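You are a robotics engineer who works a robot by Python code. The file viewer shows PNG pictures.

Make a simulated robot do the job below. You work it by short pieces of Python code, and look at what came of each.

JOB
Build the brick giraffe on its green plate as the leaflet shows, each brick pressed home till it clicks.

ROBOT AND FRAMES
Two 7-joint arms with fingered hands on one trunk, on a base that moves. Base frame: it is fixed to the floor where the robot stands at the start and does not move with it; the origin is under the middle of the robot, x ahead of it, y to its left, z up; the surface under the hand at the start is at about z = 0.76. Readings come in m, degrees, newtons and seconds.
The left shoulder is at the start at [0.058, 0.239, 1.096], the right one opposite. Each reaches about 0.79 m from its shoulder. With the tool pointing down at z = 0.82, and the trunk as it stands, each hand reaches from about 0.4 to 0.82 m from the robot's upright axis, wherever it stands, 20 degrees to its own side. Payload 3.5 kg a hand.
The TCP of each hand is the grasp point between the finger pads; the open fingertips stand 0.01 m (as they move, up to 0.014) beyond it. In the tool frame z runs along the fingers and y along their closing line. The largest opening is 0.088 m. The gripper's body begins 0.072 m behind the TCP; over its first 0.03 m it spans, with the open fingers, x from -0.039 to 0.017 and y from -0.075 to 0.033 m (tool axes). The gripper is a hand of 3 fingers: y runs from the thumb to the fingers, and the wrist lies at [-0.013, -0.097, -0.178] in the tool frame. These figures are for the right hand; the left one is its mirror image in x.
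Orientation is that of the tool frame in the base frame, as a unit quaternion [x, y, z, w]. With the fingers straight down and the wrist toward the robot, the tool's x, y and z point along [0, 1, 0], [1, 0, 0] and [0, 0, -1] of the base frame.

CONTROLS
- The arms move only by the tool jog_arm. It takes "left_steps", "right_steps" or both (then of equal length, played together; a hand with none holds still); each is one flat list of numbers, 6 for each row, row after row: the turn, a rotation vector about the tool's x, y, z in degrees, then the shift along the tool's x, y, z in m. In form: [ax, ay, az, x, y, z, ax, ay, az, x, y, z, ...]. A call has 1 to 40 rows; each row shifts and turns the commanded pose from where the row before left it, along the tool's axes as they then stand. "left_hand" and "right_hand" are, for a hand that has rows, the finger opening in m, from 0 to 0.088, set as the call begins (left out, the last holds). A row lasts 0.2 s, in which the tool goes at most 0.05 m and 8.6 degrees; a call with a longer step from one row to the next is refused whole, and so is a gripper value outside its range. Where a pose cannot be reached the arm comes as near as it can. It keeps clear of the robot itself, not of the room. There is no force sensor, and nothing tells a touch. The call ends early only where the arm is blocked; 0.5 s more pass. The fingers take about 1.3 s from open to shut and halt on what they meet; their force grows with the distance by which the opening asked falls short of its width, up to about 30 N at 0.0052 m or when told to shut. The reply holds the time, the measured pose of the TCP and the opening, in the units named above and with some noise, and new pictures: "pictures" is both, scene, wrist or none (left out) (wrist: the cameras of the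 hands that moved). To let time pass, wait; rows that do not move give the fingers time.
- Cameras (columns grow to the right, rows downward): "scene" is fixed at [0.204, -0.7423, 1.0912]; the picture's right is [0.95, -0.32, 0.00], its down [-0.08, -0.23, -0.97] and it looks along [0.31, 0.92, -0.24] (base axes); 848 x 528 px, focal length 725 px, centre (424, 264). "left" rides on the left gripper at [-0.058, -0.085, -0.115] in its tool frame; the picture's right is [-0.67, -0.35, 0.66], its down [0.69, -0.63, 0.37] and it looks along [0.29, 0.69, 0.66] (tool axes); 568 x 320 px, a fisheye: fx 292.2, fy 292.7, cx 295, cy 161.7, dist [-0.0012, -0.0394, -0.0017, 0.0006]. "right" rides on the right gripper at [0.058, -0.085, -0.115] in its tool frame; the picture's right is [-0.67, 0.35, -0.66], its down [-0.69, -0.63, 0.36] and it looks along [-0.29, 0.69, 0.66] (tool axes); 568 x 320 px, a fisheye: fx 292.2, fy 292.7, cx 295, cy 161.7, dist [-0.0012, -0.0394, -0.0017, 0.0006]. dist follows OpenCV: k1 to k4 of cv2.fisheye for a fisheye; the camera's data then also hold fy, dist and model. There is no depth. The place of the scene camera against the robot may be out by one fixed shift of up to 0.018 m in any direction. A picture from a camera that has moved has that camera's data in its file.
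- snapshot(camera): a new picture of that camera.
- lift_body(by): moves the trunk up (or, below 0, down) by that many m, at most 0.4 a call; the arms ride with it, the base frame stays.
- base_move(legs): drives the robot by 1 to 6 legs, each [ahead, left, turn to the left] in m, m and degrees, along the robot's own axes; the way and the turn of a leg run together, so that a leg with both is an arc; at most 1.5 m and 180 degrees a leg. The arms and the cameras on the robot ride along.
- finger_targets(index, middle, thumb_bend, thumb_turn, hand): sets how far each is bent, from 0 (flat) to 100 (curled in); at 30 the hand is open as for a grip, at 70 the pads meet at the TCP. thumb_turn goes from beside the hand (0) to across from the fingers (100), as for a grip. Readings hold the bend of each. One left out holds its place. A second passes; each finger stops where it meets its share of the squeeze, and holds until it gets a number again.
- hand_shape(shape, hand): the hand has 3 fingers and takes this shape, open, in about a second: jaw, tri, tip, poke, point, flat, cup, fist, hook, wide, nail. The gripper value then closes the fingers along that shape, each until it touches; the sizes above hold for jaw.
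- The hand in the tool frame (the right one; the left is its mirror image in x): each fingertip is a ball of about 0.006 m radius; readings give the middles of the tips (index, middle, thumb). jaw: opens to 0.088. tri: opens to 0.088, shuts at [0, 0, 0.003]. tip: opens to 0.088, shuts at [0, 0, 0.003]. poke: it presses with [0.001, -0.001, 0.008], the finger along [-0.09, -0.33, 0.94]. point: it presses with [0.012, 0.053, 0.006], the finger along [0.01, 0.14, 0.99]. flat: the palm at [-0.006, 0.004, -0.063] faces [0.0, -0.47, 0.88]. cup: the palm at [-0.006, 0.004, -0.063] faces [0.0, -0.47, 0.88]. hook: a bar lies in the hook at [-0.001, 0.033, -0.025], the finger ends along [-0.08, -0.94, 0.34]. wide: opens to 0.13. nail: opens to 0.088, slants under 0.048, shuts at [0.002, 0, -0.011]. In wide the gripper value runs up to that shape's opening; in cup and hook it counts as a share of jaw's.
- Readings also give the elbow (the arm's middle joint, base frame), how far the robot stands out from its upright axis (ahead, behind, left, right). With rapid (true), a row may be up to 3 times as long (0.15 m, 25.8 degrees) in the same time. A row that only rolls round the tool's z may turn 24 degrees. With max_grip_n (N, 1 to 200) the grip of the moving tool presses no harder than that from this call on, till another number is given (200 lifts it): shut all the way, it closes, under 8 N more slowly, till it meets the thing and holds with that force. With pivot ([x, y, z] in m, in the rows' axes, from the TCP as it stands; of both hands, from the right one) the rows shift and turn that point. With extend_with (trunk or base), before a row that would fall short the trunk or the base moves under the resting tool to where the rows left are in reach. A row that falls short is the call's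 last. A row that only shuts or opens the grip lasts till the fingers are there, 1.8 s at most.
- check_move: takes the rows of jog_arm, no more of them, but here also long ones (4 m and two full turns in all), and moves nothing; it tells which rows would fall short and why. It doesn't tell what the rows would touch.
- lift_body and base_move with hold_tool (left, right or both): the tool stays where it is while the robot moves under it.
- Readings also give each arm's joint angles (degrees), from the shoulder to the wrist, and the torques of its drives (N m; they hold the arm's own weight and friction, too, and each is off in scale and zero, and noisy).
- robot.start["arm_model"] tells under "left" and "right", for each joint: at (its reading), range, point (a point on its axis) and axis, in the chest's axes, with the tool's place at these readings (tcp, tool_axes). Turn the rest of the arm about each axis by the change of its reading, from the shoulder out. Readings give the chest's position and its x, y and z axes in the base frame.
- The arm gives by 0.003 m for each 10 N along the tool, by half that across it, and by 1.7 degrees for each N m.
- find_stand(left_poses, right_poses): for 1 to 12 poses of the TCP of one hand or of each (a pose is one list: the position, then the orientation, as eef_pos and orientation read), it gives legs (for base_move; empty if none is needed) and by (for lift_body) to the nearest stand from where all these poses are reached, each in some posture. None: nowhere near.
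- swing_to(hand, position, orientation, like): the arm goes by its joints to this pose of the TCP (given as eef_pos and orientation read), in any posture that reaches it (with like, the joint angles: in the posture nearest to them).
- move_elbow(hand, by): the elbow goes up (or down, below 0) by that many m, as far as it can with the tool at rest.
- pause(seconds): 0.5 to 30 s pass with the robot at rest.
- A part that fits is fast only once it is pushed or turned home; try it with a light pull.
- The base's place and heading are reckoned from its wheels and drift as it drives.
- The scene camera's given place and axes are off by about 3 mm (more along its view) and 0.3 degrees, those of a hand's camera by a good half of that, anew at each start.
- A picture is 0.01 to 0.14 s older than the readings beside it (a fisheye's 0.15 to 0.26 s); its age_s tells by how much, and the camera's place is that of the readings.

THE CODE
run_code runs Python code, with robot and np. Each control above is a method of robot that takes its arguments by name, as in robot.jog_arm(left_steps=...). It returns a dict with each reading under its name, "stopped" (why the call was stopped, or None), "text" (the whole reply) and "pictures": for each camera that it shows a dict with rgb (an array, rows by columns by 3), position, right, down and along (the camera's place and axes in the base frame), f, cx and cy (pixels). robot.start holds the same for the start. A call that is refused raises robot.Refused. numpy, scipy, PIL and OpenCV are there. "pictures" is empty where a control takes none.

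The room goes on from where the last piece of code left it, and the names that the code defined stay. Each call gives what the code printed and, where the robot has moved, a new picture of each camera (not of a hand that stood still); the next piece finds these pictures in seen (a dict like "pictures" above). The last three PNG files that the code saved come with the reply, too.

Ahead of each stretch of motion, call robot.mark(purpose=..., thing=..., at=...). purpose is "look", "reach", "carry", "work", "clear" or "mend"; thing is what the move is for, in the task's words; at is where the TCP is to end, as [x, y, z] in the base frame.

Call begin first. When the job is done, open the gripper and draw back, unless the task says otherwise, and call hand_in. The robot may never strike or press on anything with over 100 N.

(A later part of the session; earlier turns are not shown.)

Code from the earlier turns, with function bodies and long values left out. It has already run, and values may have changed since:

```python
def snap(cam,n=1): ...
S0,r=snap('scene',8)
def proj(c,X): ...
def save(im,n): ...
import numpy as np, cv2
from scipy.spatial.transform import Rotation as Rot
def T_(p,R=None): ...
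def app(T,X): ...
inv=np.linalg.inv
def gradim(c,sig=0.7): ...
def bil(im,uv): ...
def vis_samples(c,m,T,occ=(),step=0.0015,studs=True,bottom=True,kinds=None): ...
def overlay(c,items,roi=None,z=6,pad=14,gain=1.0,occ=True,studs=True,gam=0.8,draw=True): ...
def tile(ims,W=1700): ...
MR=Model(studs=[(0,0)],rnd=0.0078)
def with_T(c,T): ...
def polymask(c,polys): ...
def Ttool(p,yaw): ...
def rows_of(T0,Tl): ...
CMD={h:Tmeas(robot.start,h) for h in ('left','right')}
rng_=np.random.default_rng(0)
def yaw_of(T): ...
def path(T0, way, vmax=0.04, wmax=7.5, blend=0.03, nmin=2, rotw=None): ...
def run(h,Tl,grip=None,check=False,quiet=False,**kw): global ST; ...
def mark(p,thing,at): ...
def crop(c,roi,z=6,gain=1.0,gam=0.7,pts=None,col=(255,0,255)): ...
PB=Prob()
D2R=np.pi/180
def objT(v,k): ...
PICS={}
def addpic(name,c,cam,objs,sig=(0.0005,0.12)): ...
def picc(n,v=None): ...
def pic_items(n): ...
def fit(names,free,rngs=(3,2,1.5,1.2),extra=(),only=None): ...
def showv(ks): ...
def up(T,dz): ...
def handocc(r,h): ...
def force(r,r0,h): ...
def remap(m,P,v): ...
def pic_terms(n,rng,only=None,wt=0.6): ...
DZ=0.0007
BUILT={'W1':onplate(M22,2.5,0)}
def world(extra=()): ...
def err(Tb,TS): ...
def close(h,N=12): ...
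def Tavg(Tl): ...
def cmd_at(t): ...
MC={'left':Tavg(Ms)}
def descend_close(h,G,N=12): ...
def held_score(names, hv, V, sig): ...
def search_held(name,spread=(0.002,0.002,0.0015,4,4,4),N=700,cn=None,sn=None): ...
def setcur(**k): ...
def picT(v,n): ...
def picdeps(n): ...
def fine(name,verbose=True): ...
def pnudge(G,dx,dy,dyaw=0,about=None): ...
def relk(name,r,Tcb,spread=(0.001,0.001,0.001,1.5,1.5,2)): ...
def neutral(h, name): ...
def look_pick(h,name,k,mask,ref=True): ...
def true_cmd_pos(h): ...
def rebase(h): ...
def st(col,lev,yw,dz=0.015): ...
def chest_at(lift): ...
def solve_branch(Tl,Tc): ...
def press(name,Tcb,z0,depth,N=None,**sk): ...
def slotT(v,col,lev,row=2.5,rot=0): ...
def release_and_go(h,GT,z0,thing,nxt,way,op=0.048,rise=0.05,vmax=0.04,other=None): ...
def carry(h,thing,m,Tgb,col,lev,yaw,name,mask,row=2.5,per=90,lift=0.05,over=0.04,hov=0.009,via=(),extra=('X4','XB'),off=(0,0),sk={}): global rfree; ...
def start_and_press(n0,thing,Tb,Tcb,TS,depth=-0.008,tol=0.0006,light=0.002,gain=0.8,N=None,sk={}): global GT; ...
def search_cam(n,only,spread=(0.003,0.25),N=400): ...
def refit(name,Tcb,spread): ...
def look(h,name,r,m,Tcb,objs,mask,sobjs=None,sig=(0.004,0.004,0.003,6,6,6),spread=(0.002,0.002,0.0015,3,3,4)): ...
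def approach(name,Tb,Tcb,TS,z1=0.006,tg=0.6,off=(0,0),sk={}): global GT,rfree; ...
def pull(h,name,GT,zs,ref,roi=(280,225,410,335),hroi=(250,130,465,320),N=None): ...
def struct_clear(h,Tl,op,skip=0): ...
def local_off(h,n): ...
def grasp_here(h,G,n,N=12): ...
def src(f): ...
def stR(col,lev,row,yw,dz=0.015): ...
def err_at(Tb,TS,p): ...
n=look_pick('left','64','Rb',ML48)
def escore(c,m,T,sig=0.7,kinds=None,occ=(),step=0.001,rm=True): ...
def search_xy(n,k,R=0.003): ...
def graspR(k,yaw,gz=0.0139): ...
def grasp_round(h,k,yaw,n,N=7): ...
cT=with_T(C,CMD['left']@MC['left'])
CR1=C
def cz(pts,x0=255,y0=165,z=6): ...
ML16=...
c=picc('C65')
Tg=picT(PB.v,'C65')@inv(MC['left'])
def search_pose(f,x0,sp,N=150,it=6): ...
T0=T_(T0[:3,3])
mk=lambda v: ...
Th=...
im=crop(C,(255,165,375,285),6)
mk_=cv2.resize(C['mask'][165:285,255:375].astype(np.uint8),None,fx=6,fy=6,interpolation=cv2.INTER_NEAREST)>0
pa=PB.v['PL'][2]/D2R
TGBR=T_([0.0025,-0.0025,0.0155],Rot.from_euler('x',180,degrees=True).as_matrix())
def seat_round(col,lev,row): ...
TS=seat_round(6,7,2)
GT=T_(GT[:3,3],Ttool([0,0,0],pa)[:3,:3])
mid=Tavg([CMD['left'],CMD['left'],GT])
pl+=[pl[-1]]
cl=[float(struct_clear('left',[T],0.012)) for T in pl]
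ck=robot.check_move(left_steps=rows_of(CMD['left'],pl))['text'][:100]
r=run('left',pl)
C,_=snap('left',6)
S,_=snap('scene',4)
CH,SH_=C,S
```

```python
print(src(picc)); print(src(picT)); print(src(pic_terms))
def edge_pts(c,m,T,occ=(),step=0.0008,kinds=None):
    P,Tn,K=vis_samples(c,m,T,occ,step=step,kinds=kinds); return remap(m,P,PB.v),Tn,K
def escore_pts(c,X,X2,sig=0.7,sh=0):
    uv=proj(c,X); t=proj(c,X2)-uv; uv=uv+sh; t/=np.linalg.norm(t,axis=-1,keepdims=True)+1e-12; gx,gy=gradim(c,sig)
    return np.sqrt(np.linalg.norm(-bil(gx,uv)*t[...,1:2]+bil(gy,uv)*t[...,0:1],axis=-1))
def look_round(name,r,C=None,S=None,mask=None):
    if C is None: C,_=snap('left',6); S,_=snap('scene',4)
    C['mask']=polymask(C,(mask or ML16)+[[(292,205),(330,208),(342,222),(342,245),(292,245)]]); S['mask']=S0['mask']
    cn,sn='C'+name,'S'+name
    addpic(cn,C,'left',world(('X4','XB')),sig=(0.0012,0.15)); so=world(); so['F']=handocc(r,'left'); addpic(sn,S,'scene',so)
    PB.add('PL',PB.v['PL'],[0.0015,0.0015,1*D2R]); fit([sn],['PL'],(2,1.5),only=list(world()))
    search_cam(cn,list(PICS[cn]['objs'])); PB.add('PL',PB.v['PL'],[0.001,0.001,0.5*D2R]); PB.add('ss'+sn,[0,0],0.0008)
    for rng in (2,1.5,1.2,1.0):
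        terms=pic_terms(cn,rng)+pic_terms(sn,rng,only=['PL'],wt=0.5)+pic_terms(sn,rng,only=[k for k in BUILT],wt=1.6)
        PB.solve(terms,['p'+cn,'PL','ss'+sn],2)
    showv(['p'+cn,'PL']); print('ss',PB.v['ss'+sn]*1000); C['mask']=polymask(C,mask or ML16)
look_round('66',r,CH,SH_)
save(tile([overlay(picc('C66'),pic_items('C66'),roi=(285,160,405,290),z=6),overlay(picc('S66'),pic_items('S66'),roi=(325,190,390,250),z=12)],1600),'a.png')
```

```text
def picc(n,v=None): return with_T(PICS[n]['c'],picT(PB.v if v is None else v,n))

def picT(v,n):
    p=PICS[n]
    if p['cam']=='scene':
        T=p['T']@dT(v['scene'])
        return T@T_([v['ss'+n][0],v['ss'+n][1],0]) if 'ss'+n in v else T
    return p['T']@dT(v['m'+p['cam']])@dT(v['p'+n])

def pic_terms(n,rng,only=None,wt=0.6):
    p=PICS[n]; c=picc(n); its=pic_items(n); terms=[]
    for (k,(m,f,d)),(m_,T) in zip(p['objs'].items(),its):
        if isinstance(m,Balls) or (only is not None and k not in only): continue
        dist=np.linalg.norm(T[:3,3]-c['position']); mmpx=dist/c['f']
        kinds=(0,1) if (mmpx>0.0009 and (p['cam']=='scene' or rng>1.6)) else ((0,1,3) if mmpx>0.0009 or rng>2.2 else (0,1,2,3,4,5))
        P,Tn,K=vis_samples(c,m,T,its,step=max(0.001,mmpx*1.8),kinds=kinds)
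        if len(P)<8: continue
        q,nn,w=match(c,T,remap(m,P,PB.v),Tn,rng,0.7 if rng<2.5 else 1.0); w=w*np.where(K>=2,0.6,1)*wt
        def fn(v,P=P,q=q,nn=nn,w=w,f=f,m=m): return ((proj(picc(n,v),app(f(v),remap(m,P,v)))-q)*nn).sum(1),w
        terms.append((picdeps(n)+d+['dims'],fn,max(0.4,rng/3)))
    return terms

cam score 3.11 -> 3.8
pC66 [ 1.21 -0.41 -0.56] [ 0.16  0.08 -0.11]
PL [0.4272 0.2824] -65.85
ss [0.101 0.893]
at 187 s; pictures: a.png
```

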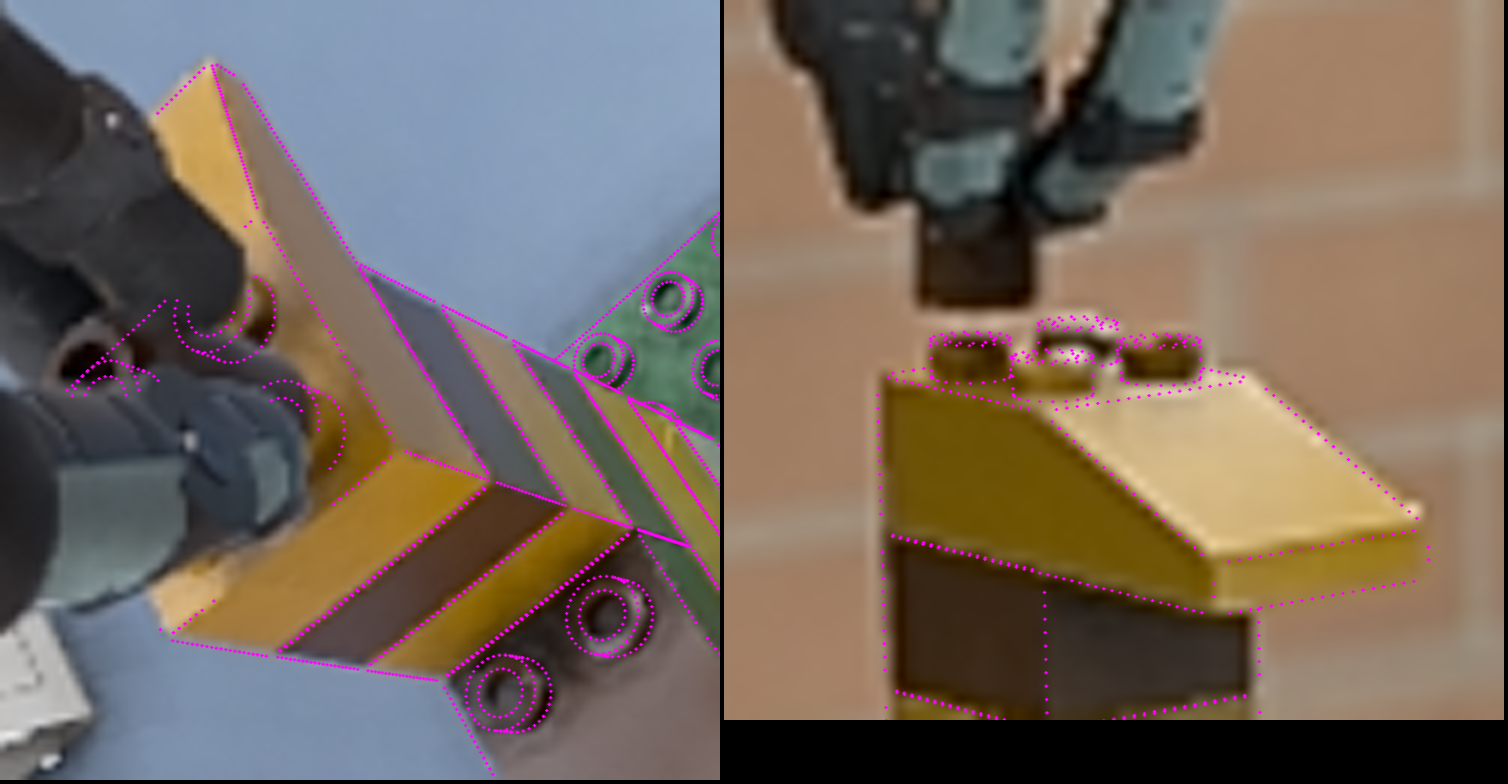

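```python
def fit_horn(name,row,x0=None,ylim=0.0075,reps=3,sp=(0.001,0.0012,0.001,0.04,0.04),occ=()):
    c=picc('C'+name); s=picc('S'+name); TS=seat_round(6,7,row)
    mk=lambda v:TS@T_(v[:3],Rot.from_rotvec([v[3],v[4],0]).as_matrix())
    x0=np.array([0,0,0.0095,0,0]) if x0 is None else np.array(x0); out=[]
    for rep in range(reps):
        T=mk(x0); Pc,Tc_,Kc=edge_pts(c,MR,T,occ); Ps,Ts_,Ks=edge_pts(s,MR,T,occ); k=Ps[:,2]<ylim; Ps,Ts_=Ps[k],Ts_[k]
        def f(v):
            T=mk(v); a=escore_pts(c,app(T,Pc),app(T,Pc+Tc_*1e-4)); b=escore_pts(s,app(T,Ps),app(T,Ps+Ts_*1e-4))
            return a.mean()+0.6*b.mean()-0.02*((v[3]**2+v[4]**2)/0.05**2)
        v,sc=search_pose(f,x0,np.array(sp),N=200); x0=v; out.append(v)
        print('score',round(sc,2),'ERR (to head, away, up) mm',(v[:3]*1000).round(2),'tilt deg',(v[3:]/D2R).round(1))
    Th=mk(v); Tg=picT(PB.v,'C'+name)@inv(MC['left']); E=inv(Tg)@Th; print('in tool',(E[:3,3]*1000).round(2),(E[:3,2]/D2R).round(1),'true-cmd',((Tg[:3,3]-CMD['left'][:3,3])*1000).round(1))
    u=proj(s,app(TS,[0,0,0.008])).astype(int); rs=(u[0]-20,u[1]-15,u[0]+20,u[1]+15); rc=(285,190,365,260)
    save(tile([overlay(c,[(MR,Th)],roi=rc,z=9),crop(c,rc,9,gam=0.6),overlay(s,[(MR,Th)],roi=rs,z=18,studs=False),crop(s,rs,18,gam=0.75)],1500),'a.png')
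    return v,Th,TS
v,Th,TS=fit_horn('66',2)
```

```text
score 7.99 ERR (to head, away, up) mm [-0.28  1.05  9.48] tilt deg [ 0.1 -0.2]
score 7.8 ERR (to head, away, up) mm [-0.2   0.98  9.45] tilt deg [-0.2 -0.8]
score 7.86 ERR (to head, away, up) mm [-0.23  1.03  9.51] tilt deg [-0.  -0.7]
in tool [ 3.24  0.13 15.71] [ -0.3  -0.7 -57.3] true-cmd [-1.   1.3 -0.8]
at 187 s; pictures: a.png
```

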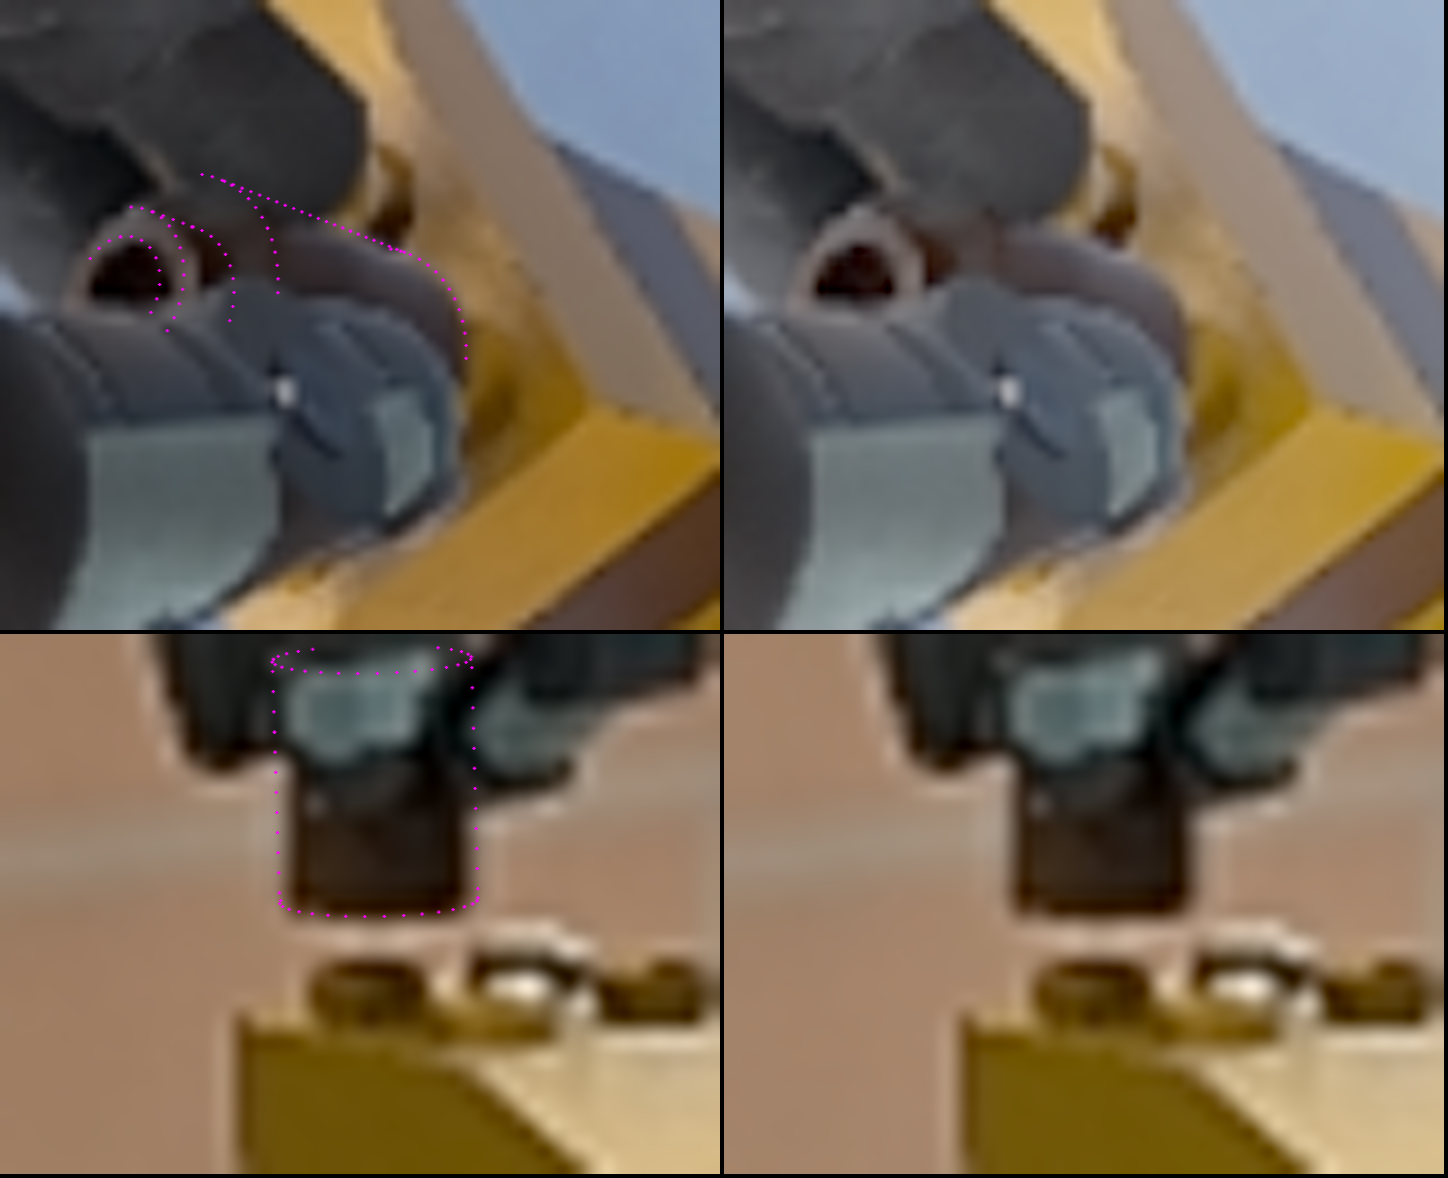

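```python
def horn_to(v,zs,gain=1.0):
    global GT
    GT=pnudge(up(CMD['left'],-v[2]),-gain*v[0],-gain*v[1])
    return run('left',[up(GT,z) for z in zs],quiet=True)
r=horn_to(v,[0.0085,0.0072,0.006,0.006]); rfree=r; print(r['left_fingertips'])
look_round('67',r); v,Th,TS=fit_horn('67',2,x0=[0,0,0.006,0,0])
```

```text
[[-0.0047, 0.006, 0.0032], [0.0092, 0.0104, 0.0035], [-0.0004, -0.0101, 0.0024]]
cam score 2.98 -> 3.81
pC67 [ 0.62  0.24 -0.85] [ 0.1   0.01 -0.06]
PL [0.4271 0.2814] -65.84
ss [0.203  1.1316]
score 7.16 ERR (to head, away, up) mm [-1.21  0.31  6.26] tilt deg [0.2 6.5]
score 6.91 ERR (to head, away, up) mm [-1.88  0.71  6.23] tilt deg [1.  7.8]
score 6.86 ERR (to head, away, up) mm [-1.83  0.67  6.23] tilt deg [0.8 7.6]
in tool [ 2.91 -0.97 15.81] [ -0.9   7.5 -56.8] true-cmd [-0.5  1.3 -0.4]
at 188 s; pictures: scene, left, a.png
```

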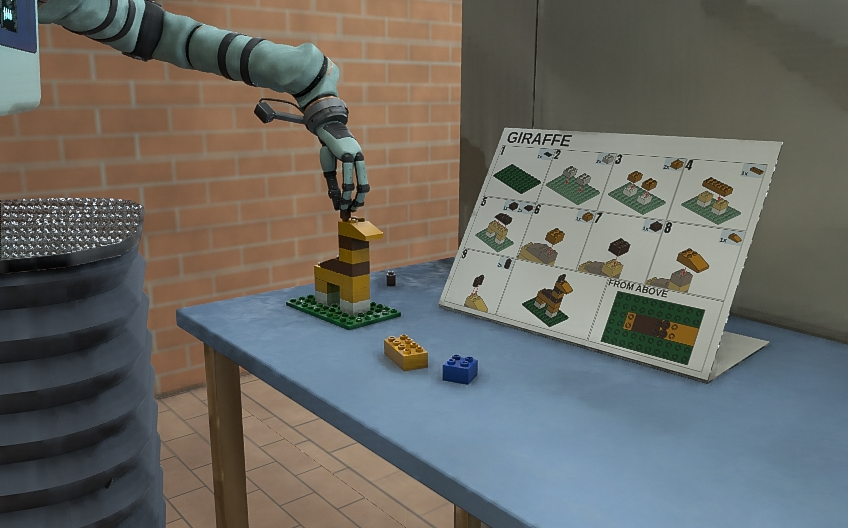

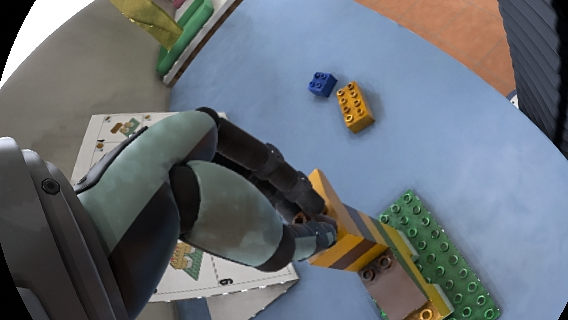

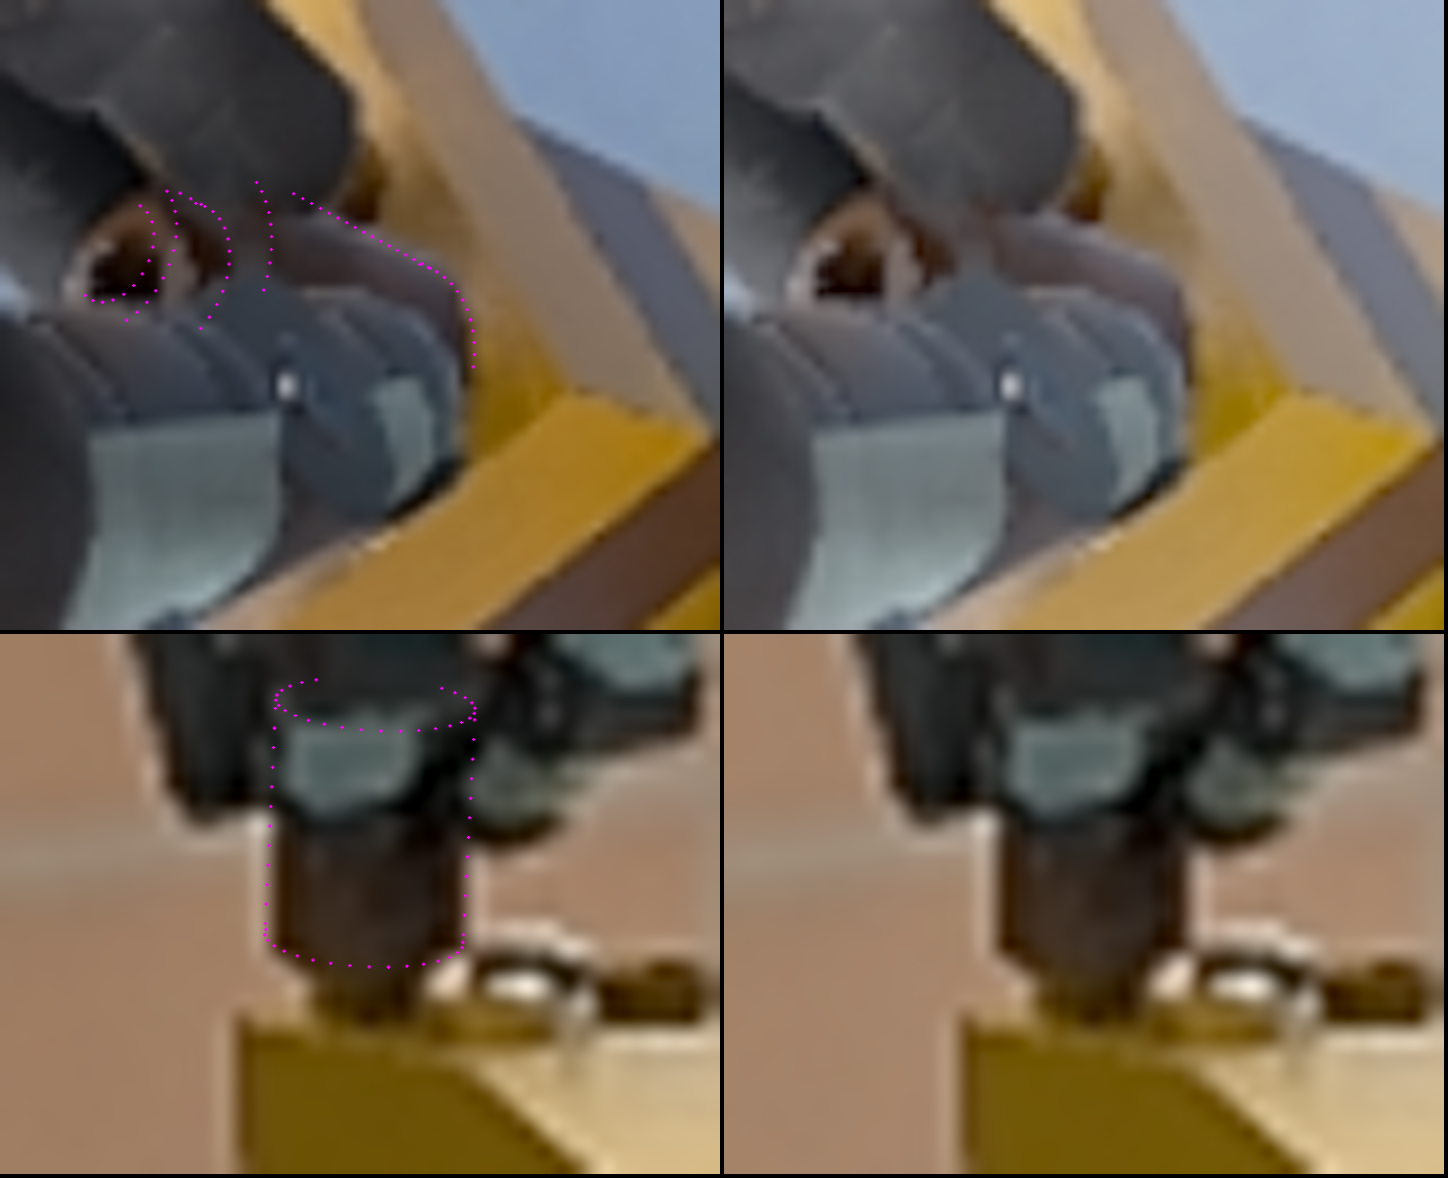

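```python
def c9(pts): return cz(pts,285,190,9)
MH=[c9([(-200,310),(60,305),(130,318),(190,305),(215,285),(255,262),(290,280),(380,280),(430,310),(462,370),(468,480),(380,560),(-200,700)]),
    c9([(-200,-200),(260,-200),(365,100),(350,190),(320,220),(250,220),(190,195),(150,185),(90,205),(55,260),(50,310),(-200,310)])]
def fit_horn(name,row,x0=None,ylim=0.0075,reps=3,sp=(0.001,0.0012,0.0008,0.02,0.02),occ=(),mask=None,ts=0.03,rad=0.96,bot=True):
    c=dict(picc('C'+name)); c['mask']=polymask(c,mask or MH); s=picc('S'+name); TS=seat_round(6,7,row)
    mk=lambda v:TS@T_(v[:3],Rot.from_rotvec([v[3],v[4],0]).as_matrix())
    x0=np.array([0,0,0.0095,0,0]) if x0 is None else np.array(x0); out=[]
    def shrink(P):
        P=P.copy(); k=np.hypot(P[:,0],P[:,1])>0.007; P[k,:2]*=rad; return P
    for rep in range(reps):
        T=mk(x0); Pc,Tc_,Kc=edge_pts(c,MR,T,occ); Ps,Ts_,Ks=edge_pts(s,MR,T,occ); k=(Ps[:,2]<ylim)&(bot|(np.abs(Ts_[:,2])>0.5)); Ps,Ts_=Ps[k],Ts_[k]; Pc=shrink(Pc); Ps=shrink(Ps)
        def f(v):
            T=mk(v); a=escore_pts(c,app(T,Pc),app(T,Pc+Tc_*1e-4)); b=escore_pts(s,app(T,Ps),app(T,Ps+Ts_*1e-4))
            return a.mean()+0.6*b.mean()-0.03*((v[3]**2+v[4]**2)/ts**2)
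        v,sc=search_pose(f,x0,np.array(sp),N=200); x0=v; out.append(v)
        print('score',round(sc,2),'ERR (to head, away, up) mm',(v[:3]*1000).round(2),'tilt deg',(v[3:]/D2R).round(1))
    Th=mk(v); Tg=picT(PB.v,'C'+name)@inv(MC['left']); E=inv(Tg)@Th; print('in tool',(E[:3,3]*1000).round(2),(E[:3,2]/D2R).round(1),'true-cmd',((Tg[:3,3]-CMD['left'][:3,3])*1000).round(1))
    u=proj(s,app(TS,[0,0,0.008])).astype(int); rs=(u[0]-20,u[1]-15,u[0]+20,u[1]+15); rc=(285,190,365,260)
    save(tile([crop(c,rc,9,gam=0.6,pts=proj(c,app(Th,Pc))),overlay(c,pic_items('C'+name),roi=rc,z=9),crop(s,rs,18,gam=0.75,pts=proj(s,app(Th,Ps))),overlay(s,pic_items('S'+name),roi=rs,z=18)],1500),'a.png')
    return v,Th,TS
v66,_,_=fit_horn('66',2,x0=[0,0.001,0.0095,0,0])
v,Th,TS=fit_horn('67',2,x0=[0,0,0.006,0,0])
```

```text
score 8.52 ERR (to head, away, up) mm [-1.18  1.18  9.46] tilt deg [-0.7  0.1]
score 8.84 ERR (to head, away, up) mm [-0.86  1.08  9.44] tilt deg [-1. -1.]
score 8.84 ERR (to head, away, up) mm [-0.87  1.09  9.44] tilt deg [-1.1 -1. ]
in tool [ 2.8   0.33 15.78] [  0.8  -1.  -57.3] true-cmd [-0.2  1.9  2.7]
score 7.69 ERR (to head, away, up) mm [-0.5  -0.03  6.05] tilt deg [-2.5  0.8]
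score 7.73 ERR (to head, away, up) mm [-0.53 -0.05  6.03] tilt deg [-2.7  0.7]
score 7.72 ERR (to head, away, up) mm [-0.46 -0.04  5.99] tilt deg [-2.7  0.6]
in tool [ 2.21  0.4  16.05] [  2.5   0.6 -57.2] true-cmd [-0.5  1.3 -0.4]
at 188 s; pictures: a.png
```

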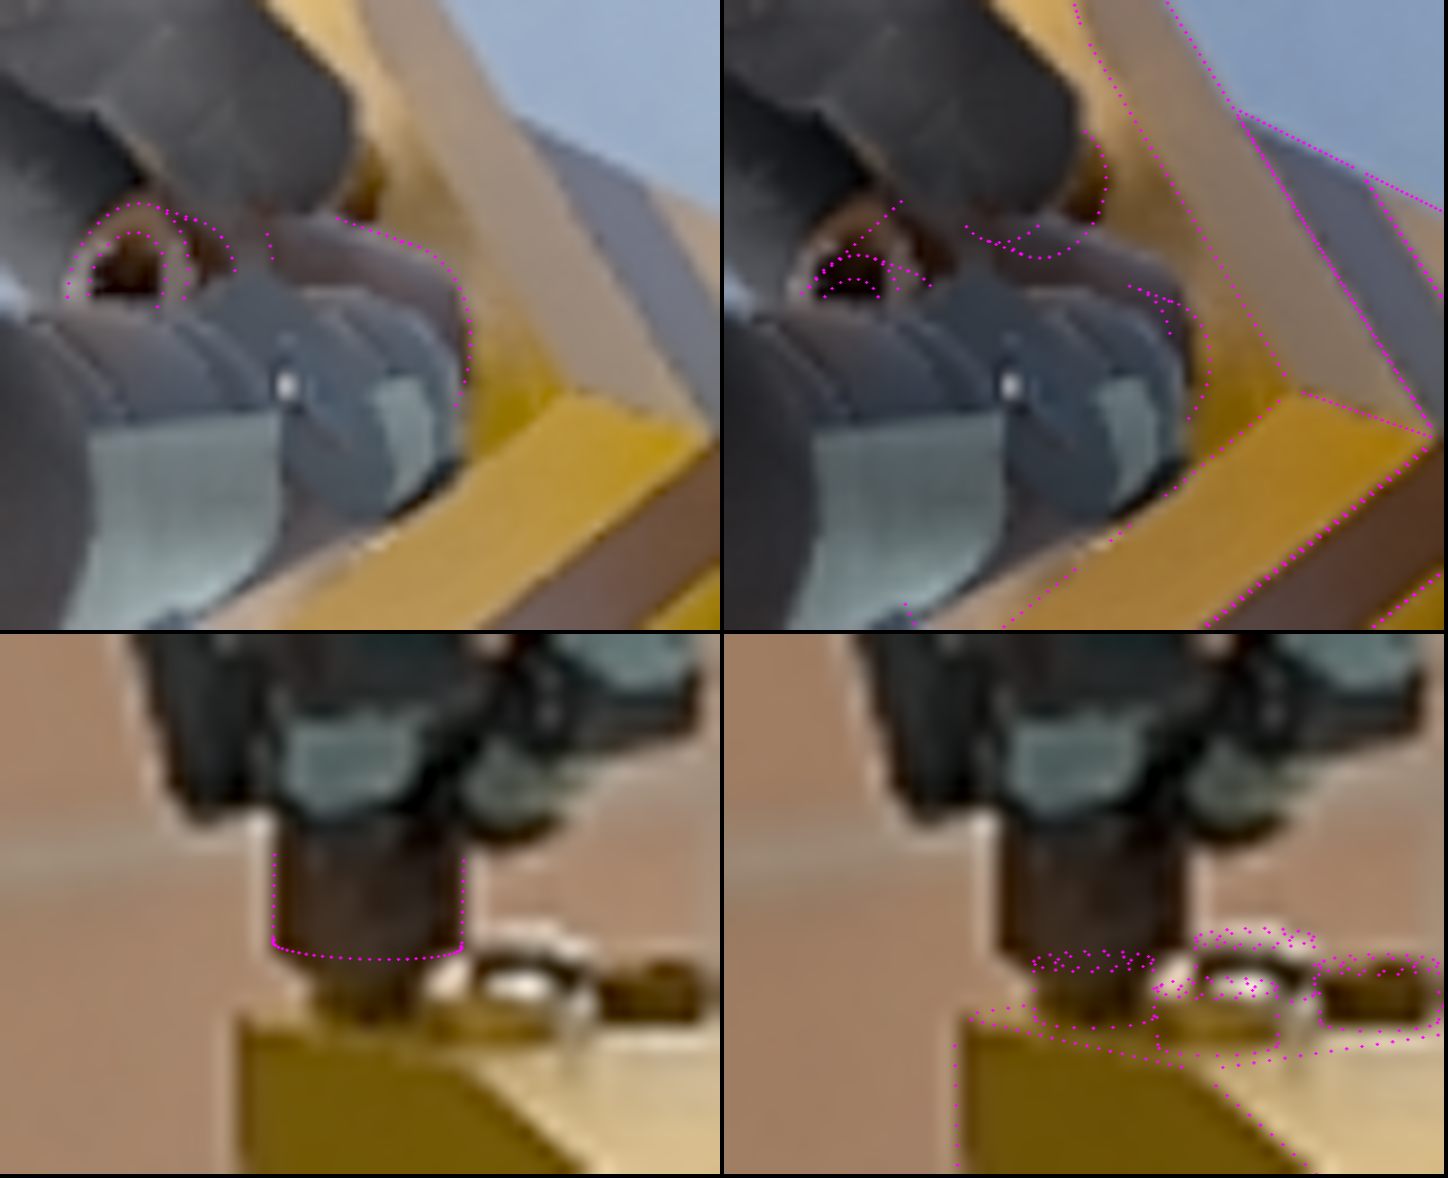

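```python
GT=pnudge(up(CMD['left'],-v[2]),0.0006,0.0); mark('work','brown round 1x1 brick (horn)',GT)
r=run('left',[up(GT,z) for z in (0.0050,0.0038,0.0026,0.0015,0.0015)],quiet=True); print('force',force(r,rfree,'left'),r['left_fingertips'])
look_round('68',r); v,Th,TS=fit_horn('68',2,x0=[0,0,0.003,0,0])
```

```text
force [-1.1193  0.2653  6.3293] [[-0.0047, 0.006, 0.0032], [0.0091, 0.0109, 0.0023], [-0.0004, -0.0101, 0.0024]]
cam score 3.09 -> 3.86
pC68 [ 0.2   0.07 -0.41] [ 0.1  -0.03 -0.09]
PL [0.427  0.2815] -65.83
ss [0.1092 1.0735]
score 8.0 ERR (to head, away, up) mm [0.97 0.36 4.68] tilt deg [-1.8 -1.7]
score 8.1 ERR (to head, away, up) mm [1.   0.41 4.8 ] tilt deg [-1.6 -2. ]
score 8.07 ERR (to head, away, up) mm [1.03 0.39 4.8 ] tilt deg [-1.7 -2.1]
in tool [ 2.97  1.03 14.96] [  1.6  -2.1 -57.2] true-cmd [-0.8  1.1  1.8]
at 190 s; pictures: scene, a.png
```

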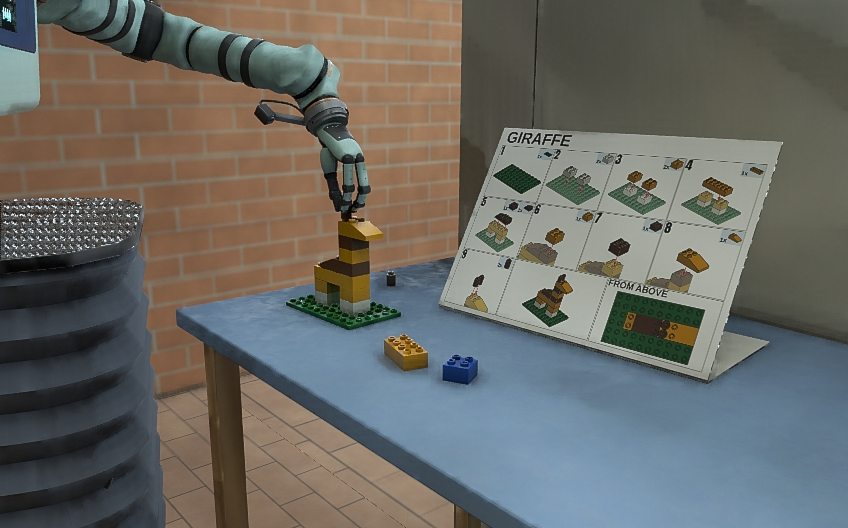

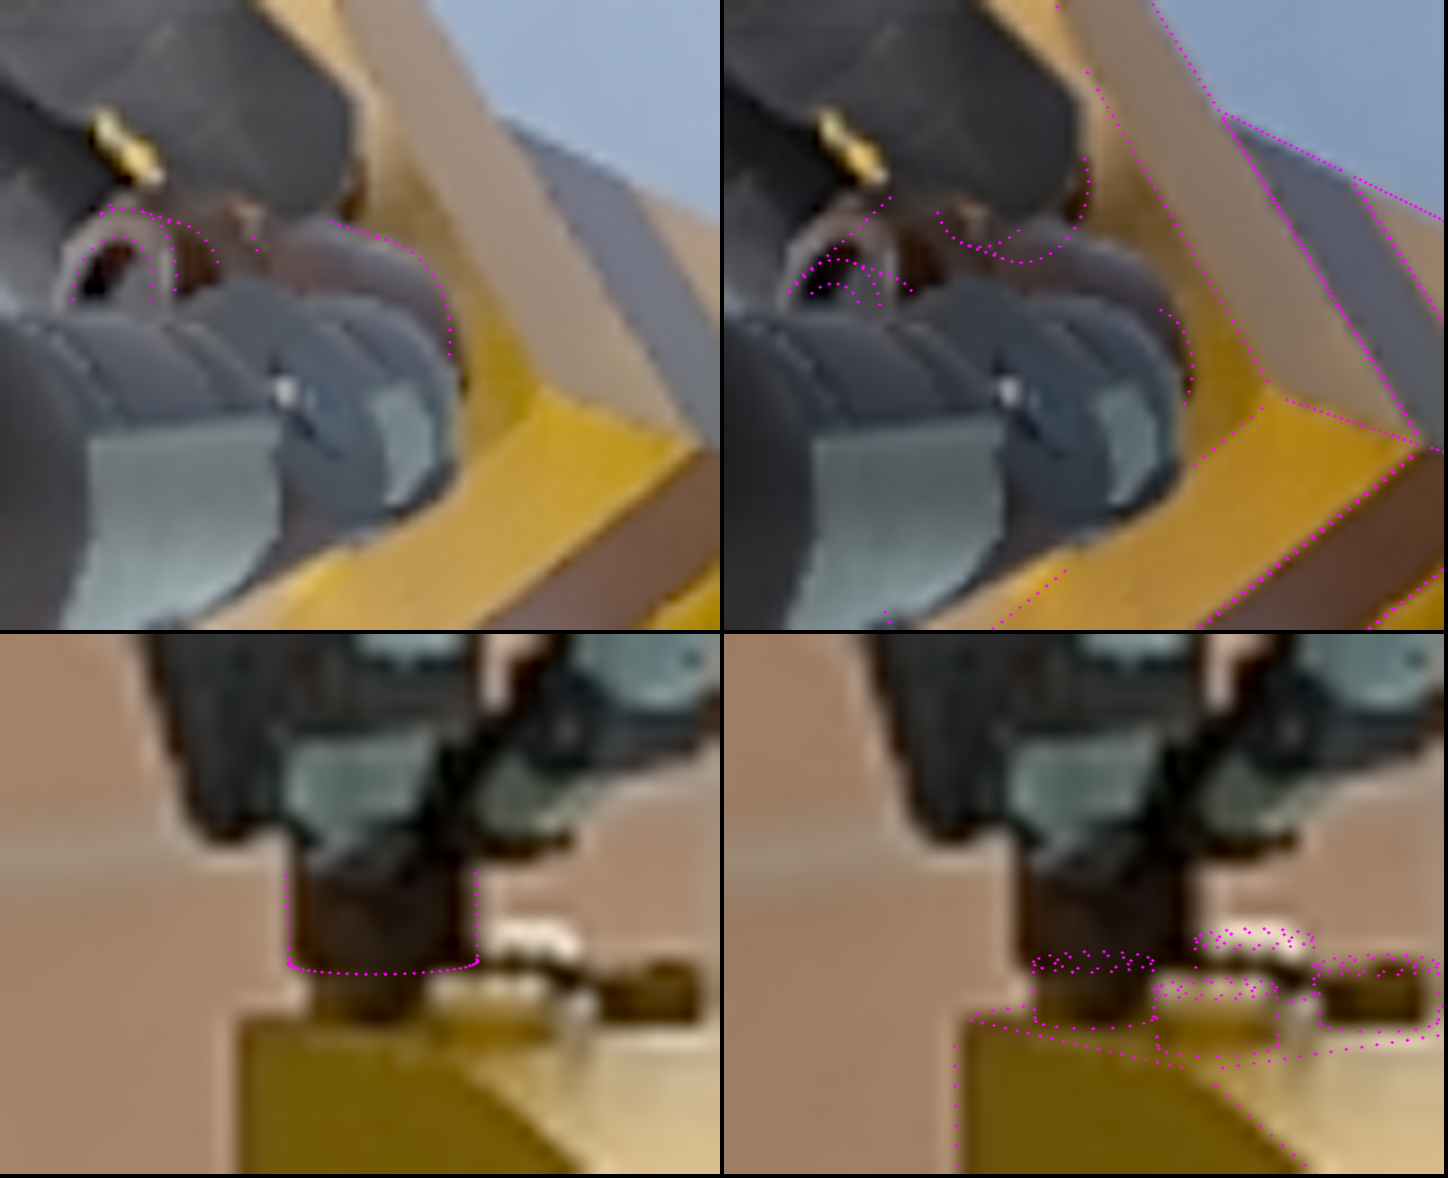

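```python
G0=GT.copy(); GT=pnudge(G0,-0.0013,-0.0005); mark('mend','brown round 1x1 brick (horn)',GT)
pl=[up(pnudge(G0,-0.0003,-0.0001),0.0035),up(pnudge(G0,-0.0008,-0.0003),0.0038),up(GT,0.0035),up(GT,0.0025),up(GT,0.0015),up(GT,0.0015)]
r=run('left',pl,quiet=True); print('force',force(r,rfree,'left'),r['left_fingertips'])
look_round('69',r); v,Th,TS=fit_horn('69',2,x0=[0,0,0.0035,0,0])
```

```text
force [-1.3284 -0.6984  4.9367] [[-0.0047, 0.006, 0.0032], [0.0087, 0.0103, 0.004], [-0.0004, -0.0101, 0.0024]]
cam score 3.19 -> 3.85
pC69 [1.03 0.58 0.33] [ 0.07  0.01 -0.07]
PL [0.427  0.2817] -65.87
ss [0.0285 1.0801]
score 7.75 ERR (to head, away, up) mm [-0.95  0.06  4.01] tilt deg [-0.8  0.8]
score 7.81 ERR (to head, away, up) mm [-0.97  0.03  3.96] tilt deg [-1.   0.9]
score 7.82 ERR (to head, away, up) mm [-0.97  0.03  3.96] tilt deg [-1.   0.9]
in tool [ 3.21 -0.01 15.17] [  0.9   0.9 -57.3] true-cmd [-0.8  0.9  1.1]
at 191 s; pictures: scene, a.png
```

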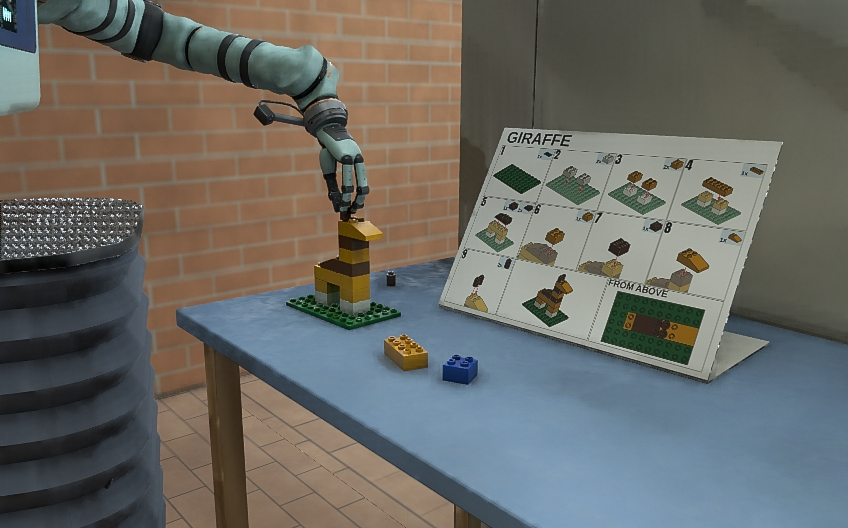

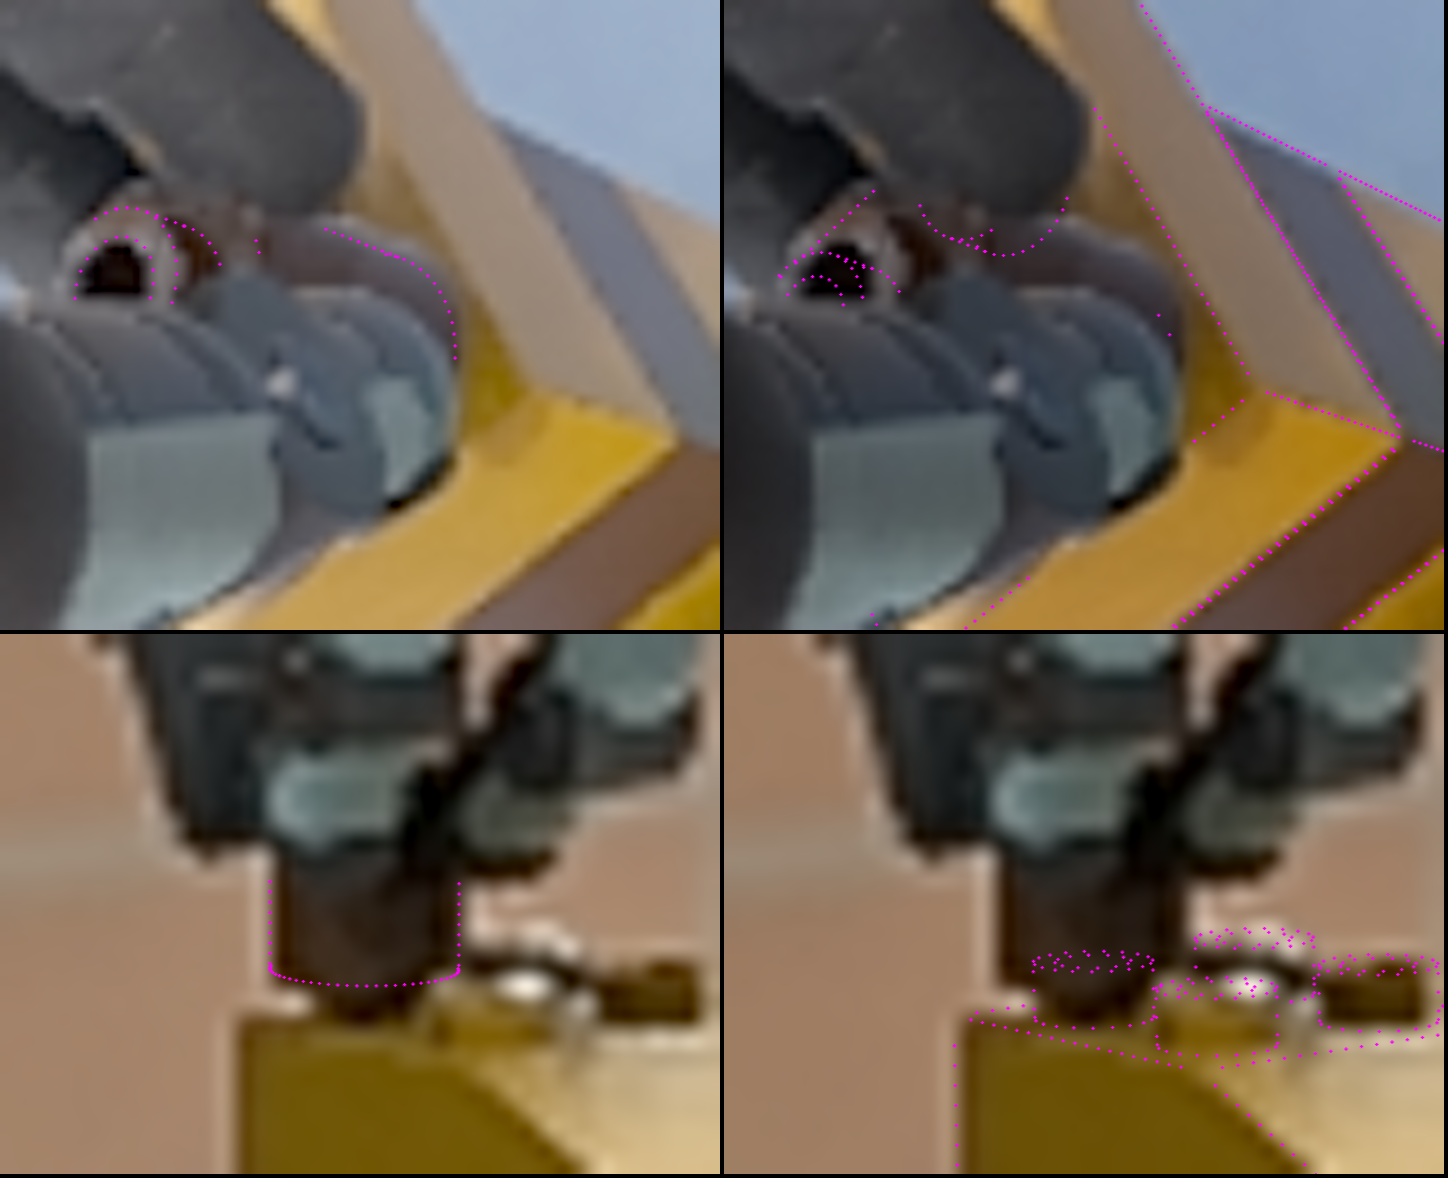

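```python
mark('work','brown round 1x1 brick (horn)',up(GT,-0.005))
r=run('left',[up(GT,z) for z in (-0.0005,-0.0027,-0.005,-0.005)],quiet=True); print('force',force(r,rfree,'left'),r['left_fingertips'])
look_round('70p',r); v,Th,TS=fit_horn('70p',2,x0=[0,0,0.001,0,0])
```

```text
force [-2.6221 -0.2755 10.7551] [[-0.0047, 0.006, 0.0032], [0.0096, 0.0105, 0.0036], [-0.0004, -0.0101, 0.0024]]
cam score 3.02 -> 3.92
pC70p [0.38 0.35 0.39] [ 0.07  0.03 -0.06]
PL [0.4269 0.2818] -65.86
ss [-0.0707  1.0418]
score 7.51 ERR (to head, away, up) mm [-1.02 -0.15  0.36] tilt deg [0.5 1.4]
score 7.69 ERR (to head, away, up) mm [-0.81  0.01  0.35] tilt deg [1.  0.9]
score 7.67 ERR (to head, away, up) mm [-0.79  0.06  0.43] tilt deg [1.2 0.8]
in tool [ 3.7  -0.39 14.44] [ -1.3   1.  -57.3] true-cmd [-1.1  0.3  3.4]
at 192 s; pictures: scene, left, a.png
```

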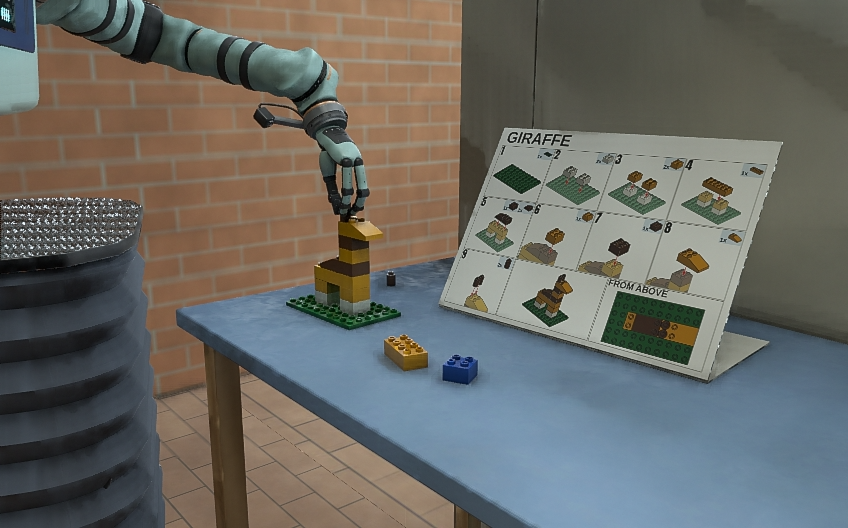

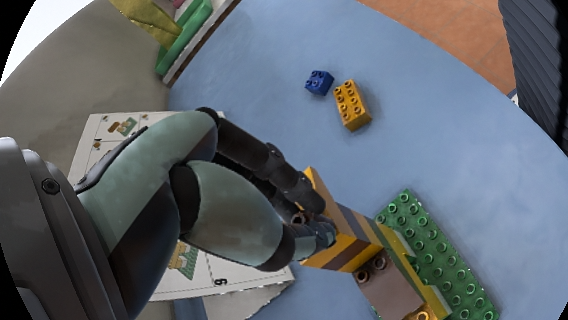

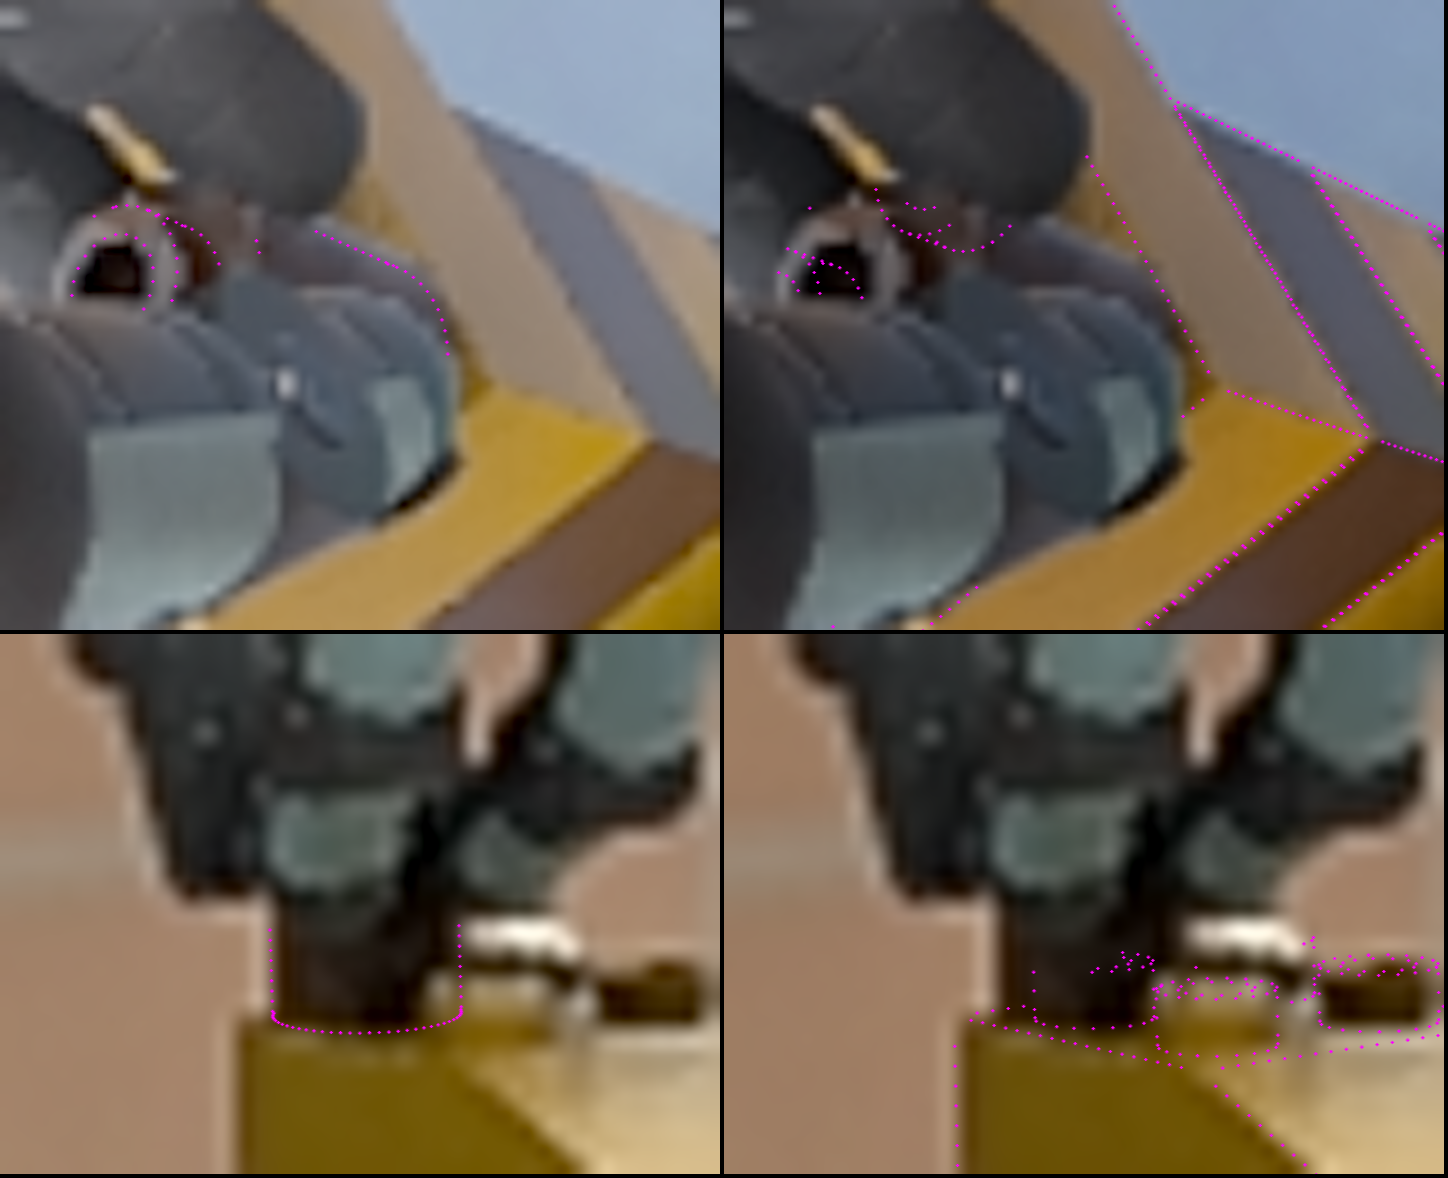

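```python
Tg=picT(PB.v,'C70p')@inv(MC['left']); z0=float(Tg[2,3]-GT[2,3]); print(z0)
mark('work','brown round 1x1 brick (light pull)',up(GT,z0+0.0035))
pull('left','71',GT,[z0-0.0015,z0+0.0012,z0+0.0035,z0+0.0035],'70p',roi=(280,195,410,335),hroi=(270,140,500,320))
A=PICS['S70p']['c']; B=PICS['S71']['c']
save(tile([crop(A,(280,195,410,335),6),crop(B,(280,195,410,335),6),crop(PICS['C70p']['c'],(285,180,385,270),7),crop(PICS['C71']['c'],(285,180,385,270),7)],1600),'d.png')
```

```text
-0.001625476609360299
force [ 0.2825 -0.845  -1.4741]
plate head end moved right, up (mm): 0.0 0.4
plate tail end moved right, up (mm): -0.2 0.5
leg moved right, up (mm): 0.0 0.4
at 193 s; pictures: scene, a.png, d.png
```

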